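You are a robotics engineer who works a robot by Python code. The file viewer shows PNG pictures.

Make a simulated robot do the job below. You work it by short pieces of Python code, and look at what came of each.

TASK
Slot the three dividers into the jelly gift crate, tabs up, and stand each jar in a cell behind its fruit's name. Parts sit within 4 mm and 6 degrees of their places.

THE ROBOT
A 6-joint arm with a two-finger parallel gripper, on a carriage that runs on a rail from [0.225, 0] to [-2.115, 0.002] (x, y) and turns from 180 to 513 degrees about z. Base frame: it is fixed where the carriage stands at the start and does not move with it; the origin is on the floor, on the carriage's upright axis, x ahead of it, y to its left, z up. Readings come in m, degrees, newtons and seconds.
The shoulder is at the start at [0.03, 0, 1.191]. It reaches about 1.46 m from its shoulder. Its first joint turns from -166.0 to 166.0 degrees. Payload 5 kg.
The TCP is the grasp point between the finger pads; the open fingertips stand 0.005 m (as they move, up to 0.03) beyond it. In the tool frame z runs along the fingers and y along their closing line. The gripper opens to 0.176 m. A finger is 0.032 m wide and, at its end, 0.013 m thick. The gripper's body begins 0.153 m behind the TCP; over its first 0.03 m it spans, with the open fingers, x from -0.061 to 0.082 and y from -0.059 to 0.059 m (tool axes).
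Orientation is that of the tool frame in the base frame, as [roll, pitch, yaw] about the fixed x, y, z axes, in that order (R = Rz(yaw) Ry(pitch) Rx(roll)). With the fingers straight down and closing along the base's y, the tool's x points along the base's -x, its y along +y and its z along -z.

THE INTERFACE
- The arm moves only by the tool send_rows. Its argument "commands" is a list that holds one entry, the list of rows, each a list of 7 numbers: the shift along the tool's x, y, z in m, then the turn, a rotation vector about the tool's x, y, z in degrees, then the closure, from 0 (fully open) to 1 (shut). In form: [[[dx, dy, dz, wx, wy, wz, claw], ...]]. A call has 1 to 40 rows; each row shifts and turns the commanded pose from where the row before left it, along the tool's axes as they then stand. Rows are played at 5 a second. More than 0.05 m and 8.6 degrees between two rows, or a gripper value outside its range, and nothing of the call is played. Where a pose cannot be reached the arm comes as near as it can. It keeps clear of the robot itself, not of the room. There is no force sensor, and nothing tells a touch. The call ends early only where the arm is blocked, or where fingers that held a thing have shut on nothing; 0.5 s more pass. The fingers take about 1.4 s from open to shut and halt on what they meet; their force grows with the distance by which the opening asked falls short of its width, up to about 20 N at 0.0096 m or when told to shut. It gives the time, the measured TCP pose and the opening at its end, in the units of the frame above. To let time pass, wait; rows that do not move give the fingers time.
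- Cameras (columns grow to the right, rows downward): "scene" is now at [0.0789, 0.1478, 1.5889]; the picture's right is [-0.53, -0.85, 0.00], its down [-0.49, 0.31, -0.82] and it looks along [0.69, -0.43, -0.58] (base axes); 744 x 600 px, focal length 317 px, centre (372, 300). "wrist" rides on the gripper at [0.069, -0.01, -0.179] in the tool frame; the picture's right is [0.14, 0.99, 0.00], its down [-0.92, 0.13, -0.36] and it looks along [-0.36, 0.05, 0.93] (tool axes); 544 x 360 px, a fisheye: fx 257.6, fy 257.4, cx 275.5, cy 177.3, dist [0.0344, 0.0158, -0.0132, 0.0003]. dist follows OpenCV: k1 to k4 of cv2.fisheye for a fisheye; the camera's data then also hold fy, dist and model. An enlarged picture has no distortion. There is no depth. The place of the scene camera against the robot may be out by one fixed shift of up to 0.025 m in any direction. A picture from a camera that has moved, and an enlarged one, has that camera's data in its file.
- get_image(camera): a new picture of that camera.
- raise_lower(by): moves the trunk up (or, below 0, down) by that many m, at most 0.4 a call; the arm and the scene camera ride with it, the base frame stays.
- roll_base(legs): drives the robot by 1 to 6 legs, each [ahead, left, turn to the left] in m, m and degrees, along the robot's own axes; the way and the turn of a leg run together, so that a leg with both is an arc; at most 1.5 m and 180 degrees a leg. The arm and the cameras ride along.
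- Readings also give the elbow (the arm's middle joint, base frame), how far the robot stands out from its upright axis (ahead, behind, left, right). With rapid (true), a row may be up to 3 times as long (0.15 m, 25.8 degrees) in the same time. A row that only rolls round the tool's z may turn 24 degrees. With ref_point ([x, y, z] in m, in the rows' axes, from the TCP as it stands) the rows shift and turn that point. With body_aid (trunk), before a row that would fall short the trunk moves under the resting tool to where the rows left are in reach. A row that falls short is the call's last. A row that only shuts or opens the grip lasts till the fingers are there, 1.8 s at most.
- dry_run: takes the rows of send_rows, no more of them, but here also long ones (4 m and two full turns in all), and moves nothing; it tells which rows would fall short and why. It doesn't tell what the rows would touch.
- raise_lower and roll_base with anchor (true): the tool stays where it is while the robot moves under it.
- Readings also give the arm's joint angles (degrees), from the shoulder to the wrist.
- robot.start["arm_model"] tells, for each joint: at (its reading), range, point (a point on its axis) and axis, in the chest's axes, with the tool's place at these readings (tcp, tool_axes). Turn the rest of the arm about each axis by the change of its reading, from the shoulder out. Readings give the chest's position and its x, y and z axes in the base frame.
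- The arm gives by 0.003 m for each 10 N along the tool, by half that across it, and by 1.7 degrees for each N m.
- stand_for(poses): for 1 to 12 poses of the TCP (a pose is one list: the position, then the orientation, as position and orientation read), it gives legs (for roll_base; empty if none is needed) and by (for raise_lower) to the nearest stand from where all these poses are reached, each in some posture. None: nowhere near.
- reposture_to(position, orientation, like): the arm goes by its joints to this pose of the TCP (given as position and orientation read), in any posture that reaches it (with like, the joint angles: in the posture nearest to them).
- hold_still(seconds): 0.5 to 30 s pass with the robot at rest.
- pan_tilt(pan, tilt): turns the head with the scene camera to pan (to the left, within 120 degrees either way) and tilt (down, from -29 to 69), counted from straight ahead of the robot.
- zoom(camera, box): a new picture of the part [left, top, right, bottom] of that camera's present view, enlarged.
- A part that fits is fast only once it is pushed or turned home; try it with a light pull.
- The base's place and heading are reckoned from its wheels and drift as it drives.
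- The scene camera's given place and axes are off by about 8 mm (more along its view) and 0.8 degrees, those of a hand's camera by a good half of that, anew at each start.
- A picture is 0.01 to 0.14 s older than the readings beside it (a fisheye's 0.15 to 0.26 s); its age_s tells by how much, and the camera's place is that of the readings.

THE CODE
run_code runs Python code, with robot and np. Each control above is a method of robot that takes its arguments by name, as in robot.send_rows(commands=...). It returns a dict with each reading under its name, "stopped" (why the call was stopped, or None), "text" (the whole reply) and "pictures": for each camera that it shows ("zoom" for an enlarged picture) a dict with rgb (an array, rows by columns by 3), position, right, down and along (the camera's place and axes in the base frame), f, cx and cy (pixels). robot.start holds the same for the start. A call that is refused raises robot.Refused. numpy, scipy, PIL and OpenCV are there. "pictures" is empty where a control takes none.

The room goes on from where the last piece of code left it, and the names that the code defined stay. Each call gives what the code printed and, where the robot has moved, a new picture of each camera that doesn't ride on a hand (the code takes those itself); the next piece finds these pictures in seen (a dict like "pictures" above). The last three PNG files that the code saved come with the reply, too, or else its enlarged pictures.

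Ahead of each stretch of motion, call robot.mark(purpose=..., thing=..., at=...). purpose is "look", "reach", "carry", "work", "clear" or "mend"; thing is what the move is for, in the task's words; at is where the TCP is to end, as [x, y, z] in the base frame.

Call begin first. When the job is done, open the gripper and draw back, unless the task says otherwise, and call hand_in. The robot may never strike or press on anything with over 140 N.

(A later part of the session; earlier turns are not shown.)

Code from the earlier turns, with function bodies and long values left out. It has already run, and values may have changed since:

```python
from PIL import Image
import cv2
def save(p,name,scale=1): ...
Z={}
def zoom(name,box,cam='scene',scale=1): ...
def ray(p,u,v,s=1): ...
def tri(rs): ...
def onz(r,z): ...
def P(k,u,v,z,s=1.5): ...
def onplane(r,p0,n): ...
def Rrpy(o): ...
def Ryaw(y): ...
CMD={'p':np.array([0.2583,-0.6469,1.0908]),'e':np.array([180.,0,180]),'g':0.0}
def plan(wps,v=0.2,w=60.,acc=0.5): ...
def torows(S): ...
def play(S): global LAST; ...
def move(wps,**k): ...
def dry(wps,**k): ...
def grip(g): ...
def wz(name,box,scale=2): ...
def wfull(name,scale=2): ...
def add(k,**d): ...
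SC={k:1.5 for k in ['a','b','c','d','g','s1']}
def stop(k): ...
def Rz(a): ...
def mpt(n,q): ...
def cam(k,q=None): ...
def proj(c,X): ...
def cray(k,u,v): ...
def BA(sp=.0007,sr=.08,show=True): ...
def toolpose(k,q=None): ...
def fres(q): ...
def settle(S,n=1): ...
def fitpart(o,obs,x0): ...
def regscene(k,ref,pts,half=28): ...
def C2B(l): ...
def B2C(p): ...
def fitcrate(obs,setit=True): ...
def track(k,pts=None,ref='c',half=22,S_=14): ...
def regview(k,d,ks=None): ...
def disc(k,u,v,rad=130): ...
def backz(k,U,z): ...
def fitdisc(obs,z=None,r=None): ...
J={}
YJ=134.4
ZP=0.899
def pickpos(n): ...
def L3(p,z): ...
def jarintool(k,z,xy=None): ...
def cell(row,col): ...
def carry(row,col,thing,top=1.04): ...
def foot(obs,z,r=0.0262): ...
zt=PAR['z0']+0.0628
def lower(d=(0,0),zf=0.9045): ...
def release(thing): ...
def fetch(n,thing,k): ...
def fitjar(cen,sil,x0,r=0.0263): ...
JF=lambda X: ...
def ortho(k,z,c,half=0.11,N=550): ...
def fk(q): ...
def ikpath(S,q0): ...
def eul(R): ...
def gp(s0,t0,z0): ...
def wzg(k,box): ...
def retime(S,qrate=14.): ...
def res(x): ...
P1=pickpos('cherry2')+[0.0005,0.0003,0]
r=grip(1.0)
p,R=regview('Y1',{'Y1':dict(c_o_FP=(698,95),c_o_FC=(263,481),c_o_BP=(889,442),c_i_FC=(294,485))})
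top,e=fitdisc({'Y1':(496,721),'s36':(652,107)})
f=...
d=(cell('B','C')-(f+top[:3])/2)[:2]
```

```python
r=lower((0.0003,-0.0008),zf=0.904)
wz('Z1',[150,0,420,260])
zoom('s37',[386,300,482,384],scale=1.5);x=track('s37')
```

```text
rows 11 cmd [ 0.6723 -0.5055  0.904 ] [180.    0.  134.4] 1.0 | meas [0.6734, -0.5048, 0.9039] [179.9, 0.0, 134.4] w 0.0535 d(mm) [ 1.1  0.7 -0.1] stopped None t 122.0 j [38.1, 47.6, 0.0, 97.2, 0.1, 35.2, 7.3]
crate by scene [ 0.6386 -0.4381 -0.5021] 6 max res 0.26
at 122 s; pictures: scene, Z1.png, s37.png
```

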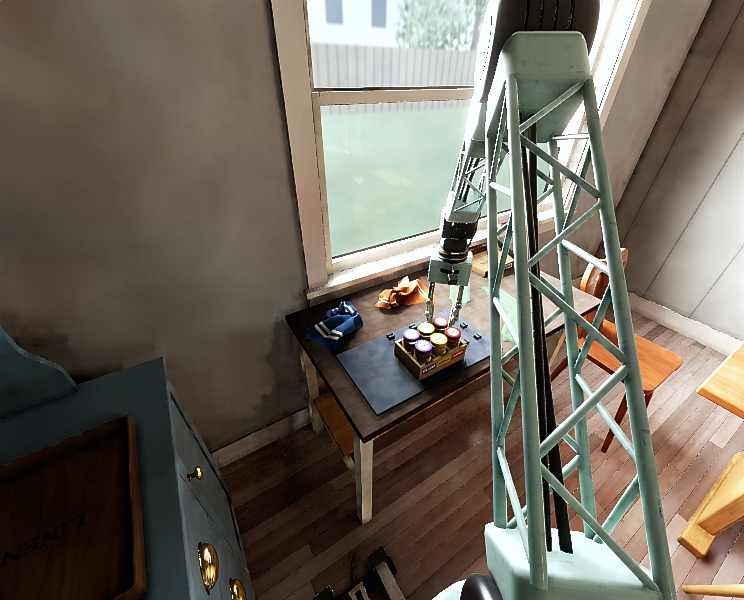

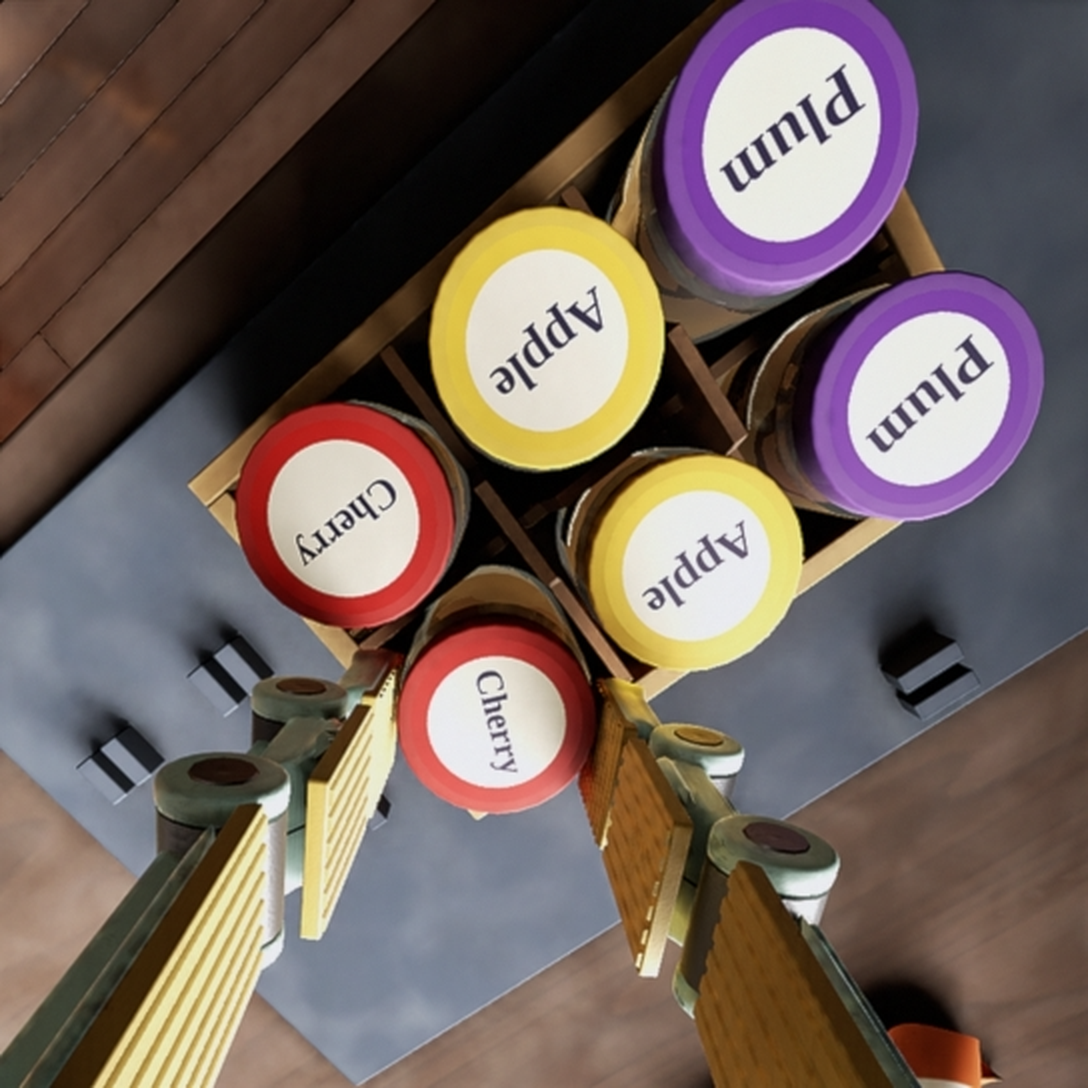

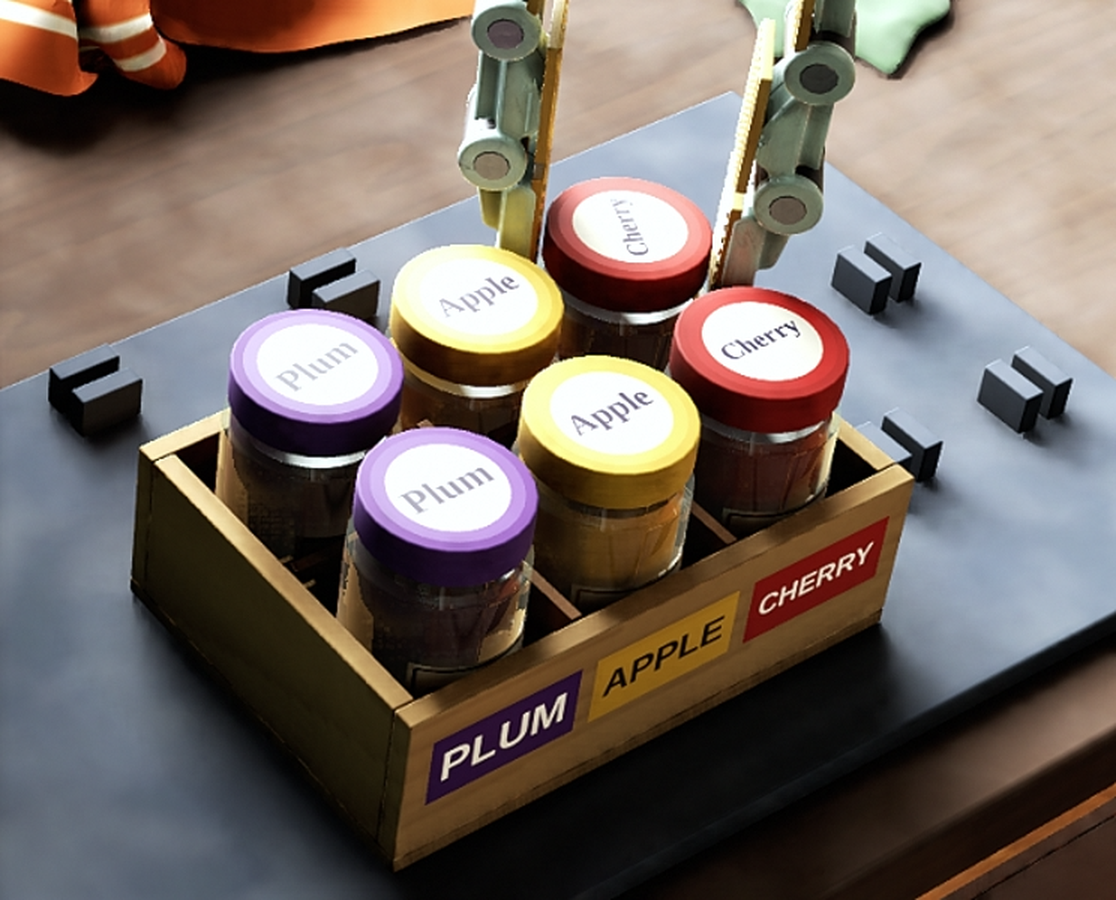

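```python
robot.mark(purpose='clear',thing='cherry jar',at=[0.66,-0.515,1.07])
r=grip(0.61);assert r['grip_width']>0.064
move([dict(p=L3(CMD['p'],0.965),r=0.015,v=0.12),dict(p=[0.66,-0.515,1.07],g=0.0,v=0.13)])
p,R=regview('Z1',{'Z1':dict(c_o_FC=(189,485),c_i_FC=(228,489))})
zoom('s38',[386,300,482,384],scale=1.5);x=track('s38')
for rc,a,b in [('FP',(792,134),(447,487)),('FA',(547,340),(610,410)),('FC',(343,517),(762,340)),('BP',(928,395),(317,363)),('BA',(697,565),(477,297)),('BC',(496,721),(629,227))]:
    X,e=tri([cray('Z1',*a),cray('s38',*b)]);print(rc,'lid off cell centre mm',np.round((X-cell(*rc))[:2]*1000,1),'z',round(X[2],4),e)
wz('_1',[190,20,370,200])
a=np.asarray(robot.start['pictures']['scene']['rgb'])[230:450,280:610];b=np.asarray(robot.get_image(camera='scene')['pictures']['scene']['rgb'])[230:450,280:610]
Image.fromarray(np.vstack([a,b]).astype(np.uint8)).resize((825,1100),Image.LANCZOS).save('cmp.png')
```

```text
rows 1 cmd [ 0.6723 -0.5055  0.904 ] [180.    0.  134.4] 0.61 | meas [0.6738, -0.5041, 0.9012] [179.9, 0.0, 134.5] w 0.0681 d(mm) [ 1.5  1.4 -2.8] stopped None t 122.8 j [38.2, 47.7, 0.0, 97.2, 0.3, 35.0, 7.2]
rows 9 cmd [ 0.66  -0.515  1.07 ] [180.    0.  134.4] 0.0 | meas [0.6615, -0.5155, 1.0699] [180.0, 0.1, 134.5] w 0.1758 d(mm) [ 1.5 -0.5 -0.1] stopped None t 125.0 j [39.3, 37.4, 0.0, 93.8, 0.1, 48.7, 6.1]
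view [ 0.0007 -0.0007  0.0001 -0.0185 -0.0174  0.0068] res [ 0.2 -0.4 -0.2  0.8] 
 tcp [ 0.6738 -0.5052  0.9049] -cmd mm [1.5 0.2 0.9] [179.9356   0.0096 134.4092]
crate by scene [ 0.6386 -0.438  -0.4996] 6 max res 0.25
FP lid off cell centre mm [-0.5  0.1] z 0.8934 [0.0004, 0.0004]
FA lid off cell centre mm [-0.6  0.4] z 0.8943 [0.0006, 0.0006]
FC lid off cell centre mm [-0.2  1.8] z 0.8943 [0.0003, 0.0003]
BP lid off cell centre mm [-0.8  0. ] z 0.8938 [0.0008, 0.0008]
BA lid off cell centre mm [-0.8  0.5] z 0.8932 [0.0005, 0.0005]
BC lid off cell centre mm [ 0.8 -0.7] z 0.8934 [0.0004, 0.0004]
at 125 s; pictures: scene, s38.png, _1.png, cmp.png
```

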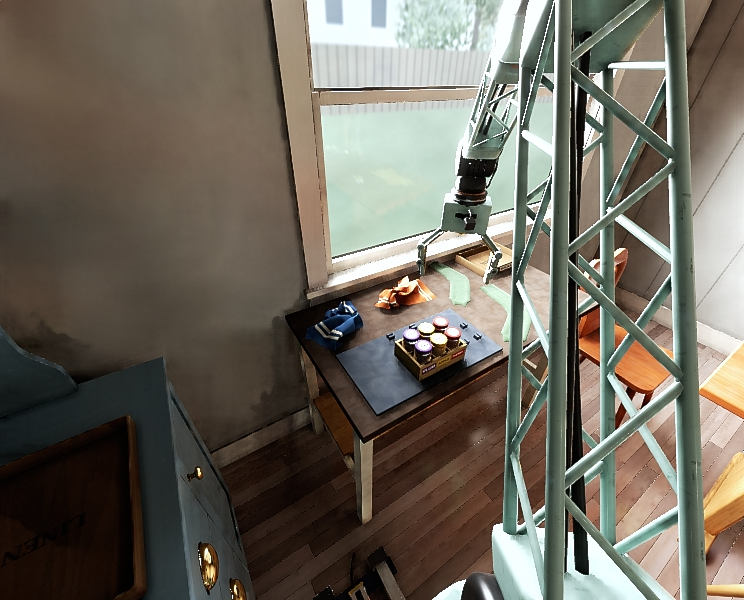

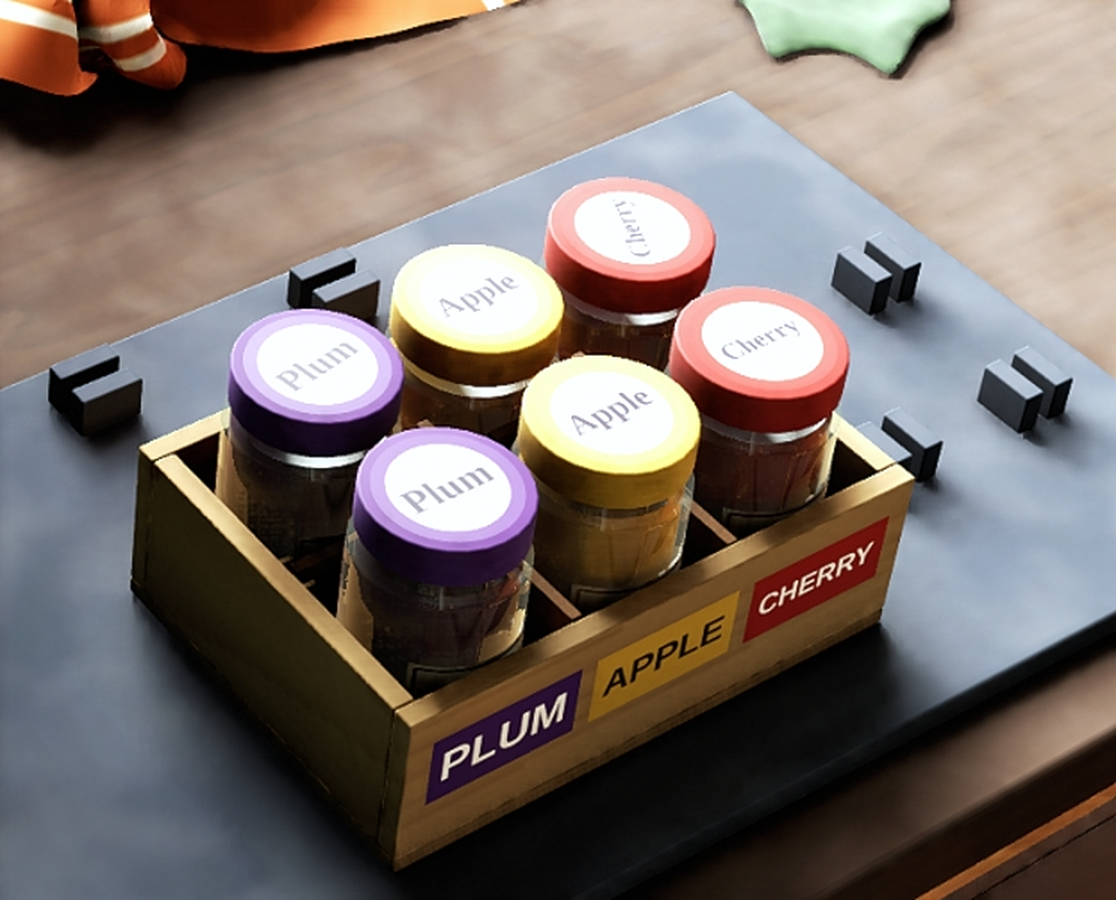

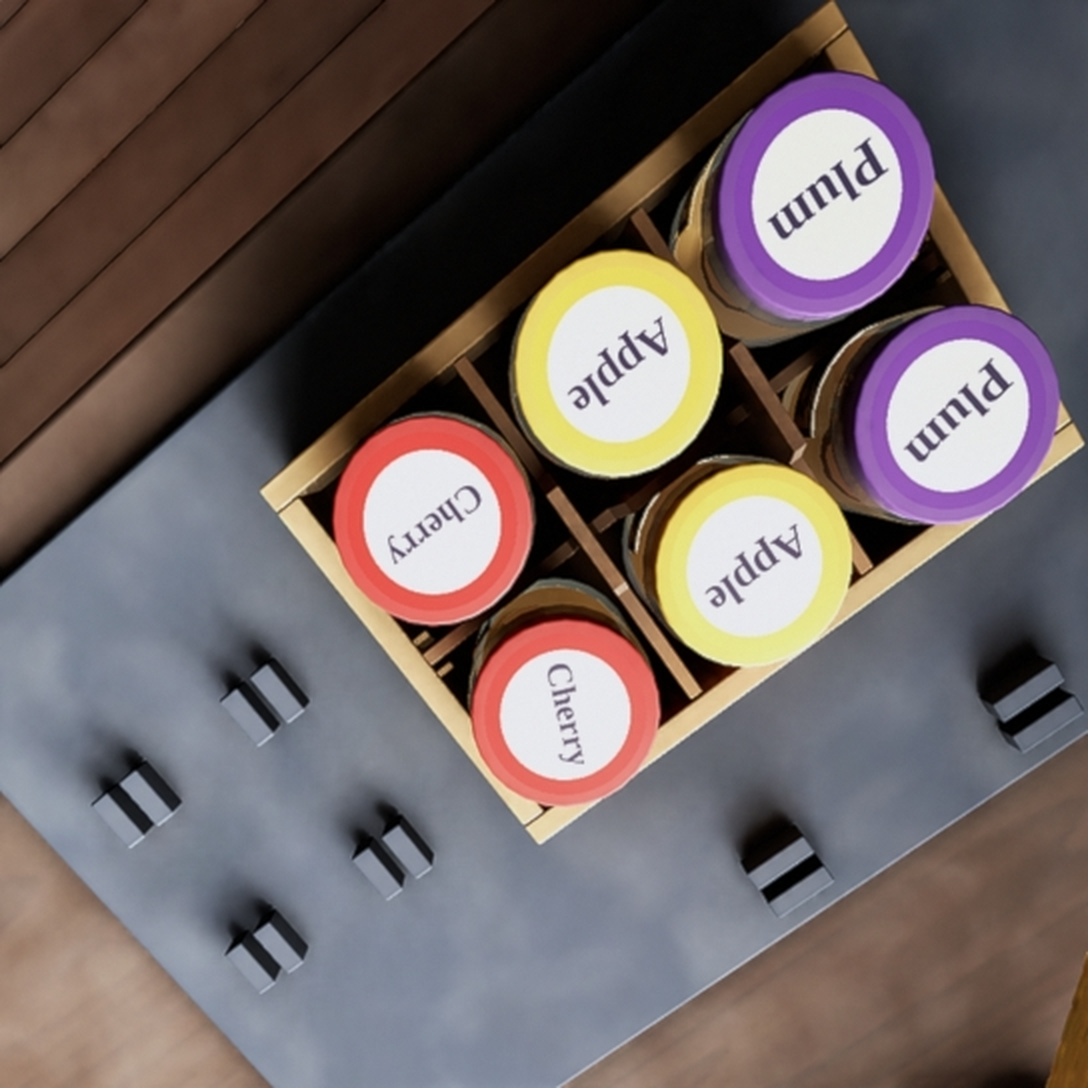

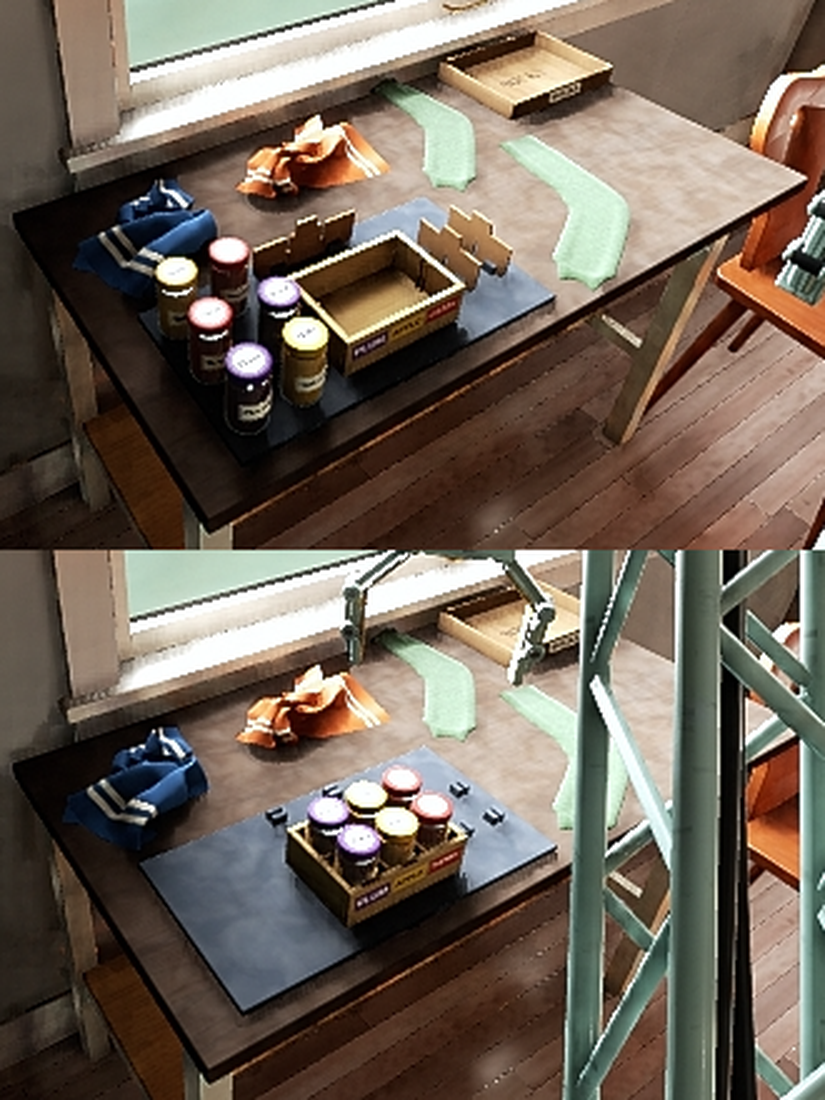

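```python
zoom('s39',[330,290,510,420],scale=1);SC['s39']=1
Z['st']=robot.start['pictures']['scene'];SC['st']=1
Z['en']=robot.get_image(camera='scene')['pictures']['scene'];SC['en']=1
g=lambda k:cv2.resize(np.asarray(Z[k]['rgb']).astype(np.uint8),None,fx=4,fy=4,interpolation=cv2.INTER_CUBIC)
A,B=g('st'),g('en');pp=[]
for u,v in [(328,332),(347,308)]:
    T=A[v*4-28:v*4+28,u*4-32:u*4+32];S_=B[v*4-76:v*4+76,u*4-80:u*4+80]
    m=cv2.matchTemplate(S_,T,cv2.TM_CCOEFF_NORMED);j,i=np.unravel_index(m.argmax(),m.shape)
    p0=onz(cray('st',u,v),.805);p1=onz(cray('en',u+(i-48)/4,v+(j-48)/4),.805);pp.append((p0,p1));print('cloth shift mm',np.round((p1-p0)*1000,1),round(float(m.max()),2))
an=lambda d:np.degrees(np.arctan2(d[1],d[0]));print('turn',an(pp[1][1]-pp[0][1])-an(pp[1][0]-pp[0][0]))
regview('_1',{'_1':dict(c_o_FC=(260,490),c_o_BC=(540,845),c_i_FC=(298,497),c_i_BC=(544,809))})
for n,q in [('short1 front',(460,362)),('short1 back',(696,695)),('short2 front',(635,212)),('short2 back',(867,572)),('long end',(427,660))]: print(n,np.round(B2C(onz(cray('_1',*q),zt))[:2]*1000,1))
```

```text
cloth shift mm [ 5.8 17.1  0. ] 0.82
cloth shift mm [5.1 1.8 0. ] 0.86
turn -3.2240147499298217
view [ 0.0024 -0.     -0.0006  0.0039 -0.1102 -0.0221] res [ 1.2  1.  -1.2 -1.3  0.9 -0.7 -0.4  1.7] 
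 tcp [ 0.6624 -0.5146  1.0696] -cmd mm [ 2.4  0.4 -0.4] [179.8853   0.0241 134.5621]
short1 front [-58.2 -30.8]
short1 back [ 57.8 -31.1]
short2 front [-58.5  29.2]
short2 back [58.6 29.2]
long end [ -0.  -89.4]
at 125 s; pictures: s39.png
```

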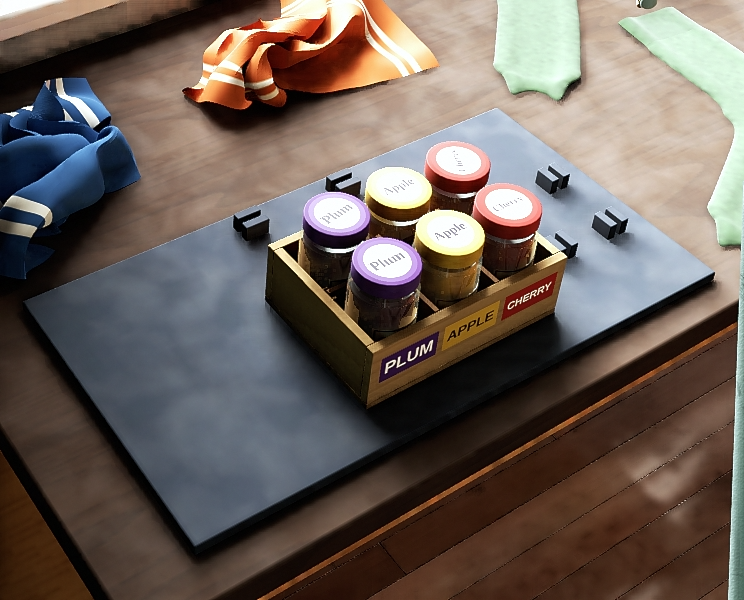

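Request:
hand_in()

```text
Handed in.
```

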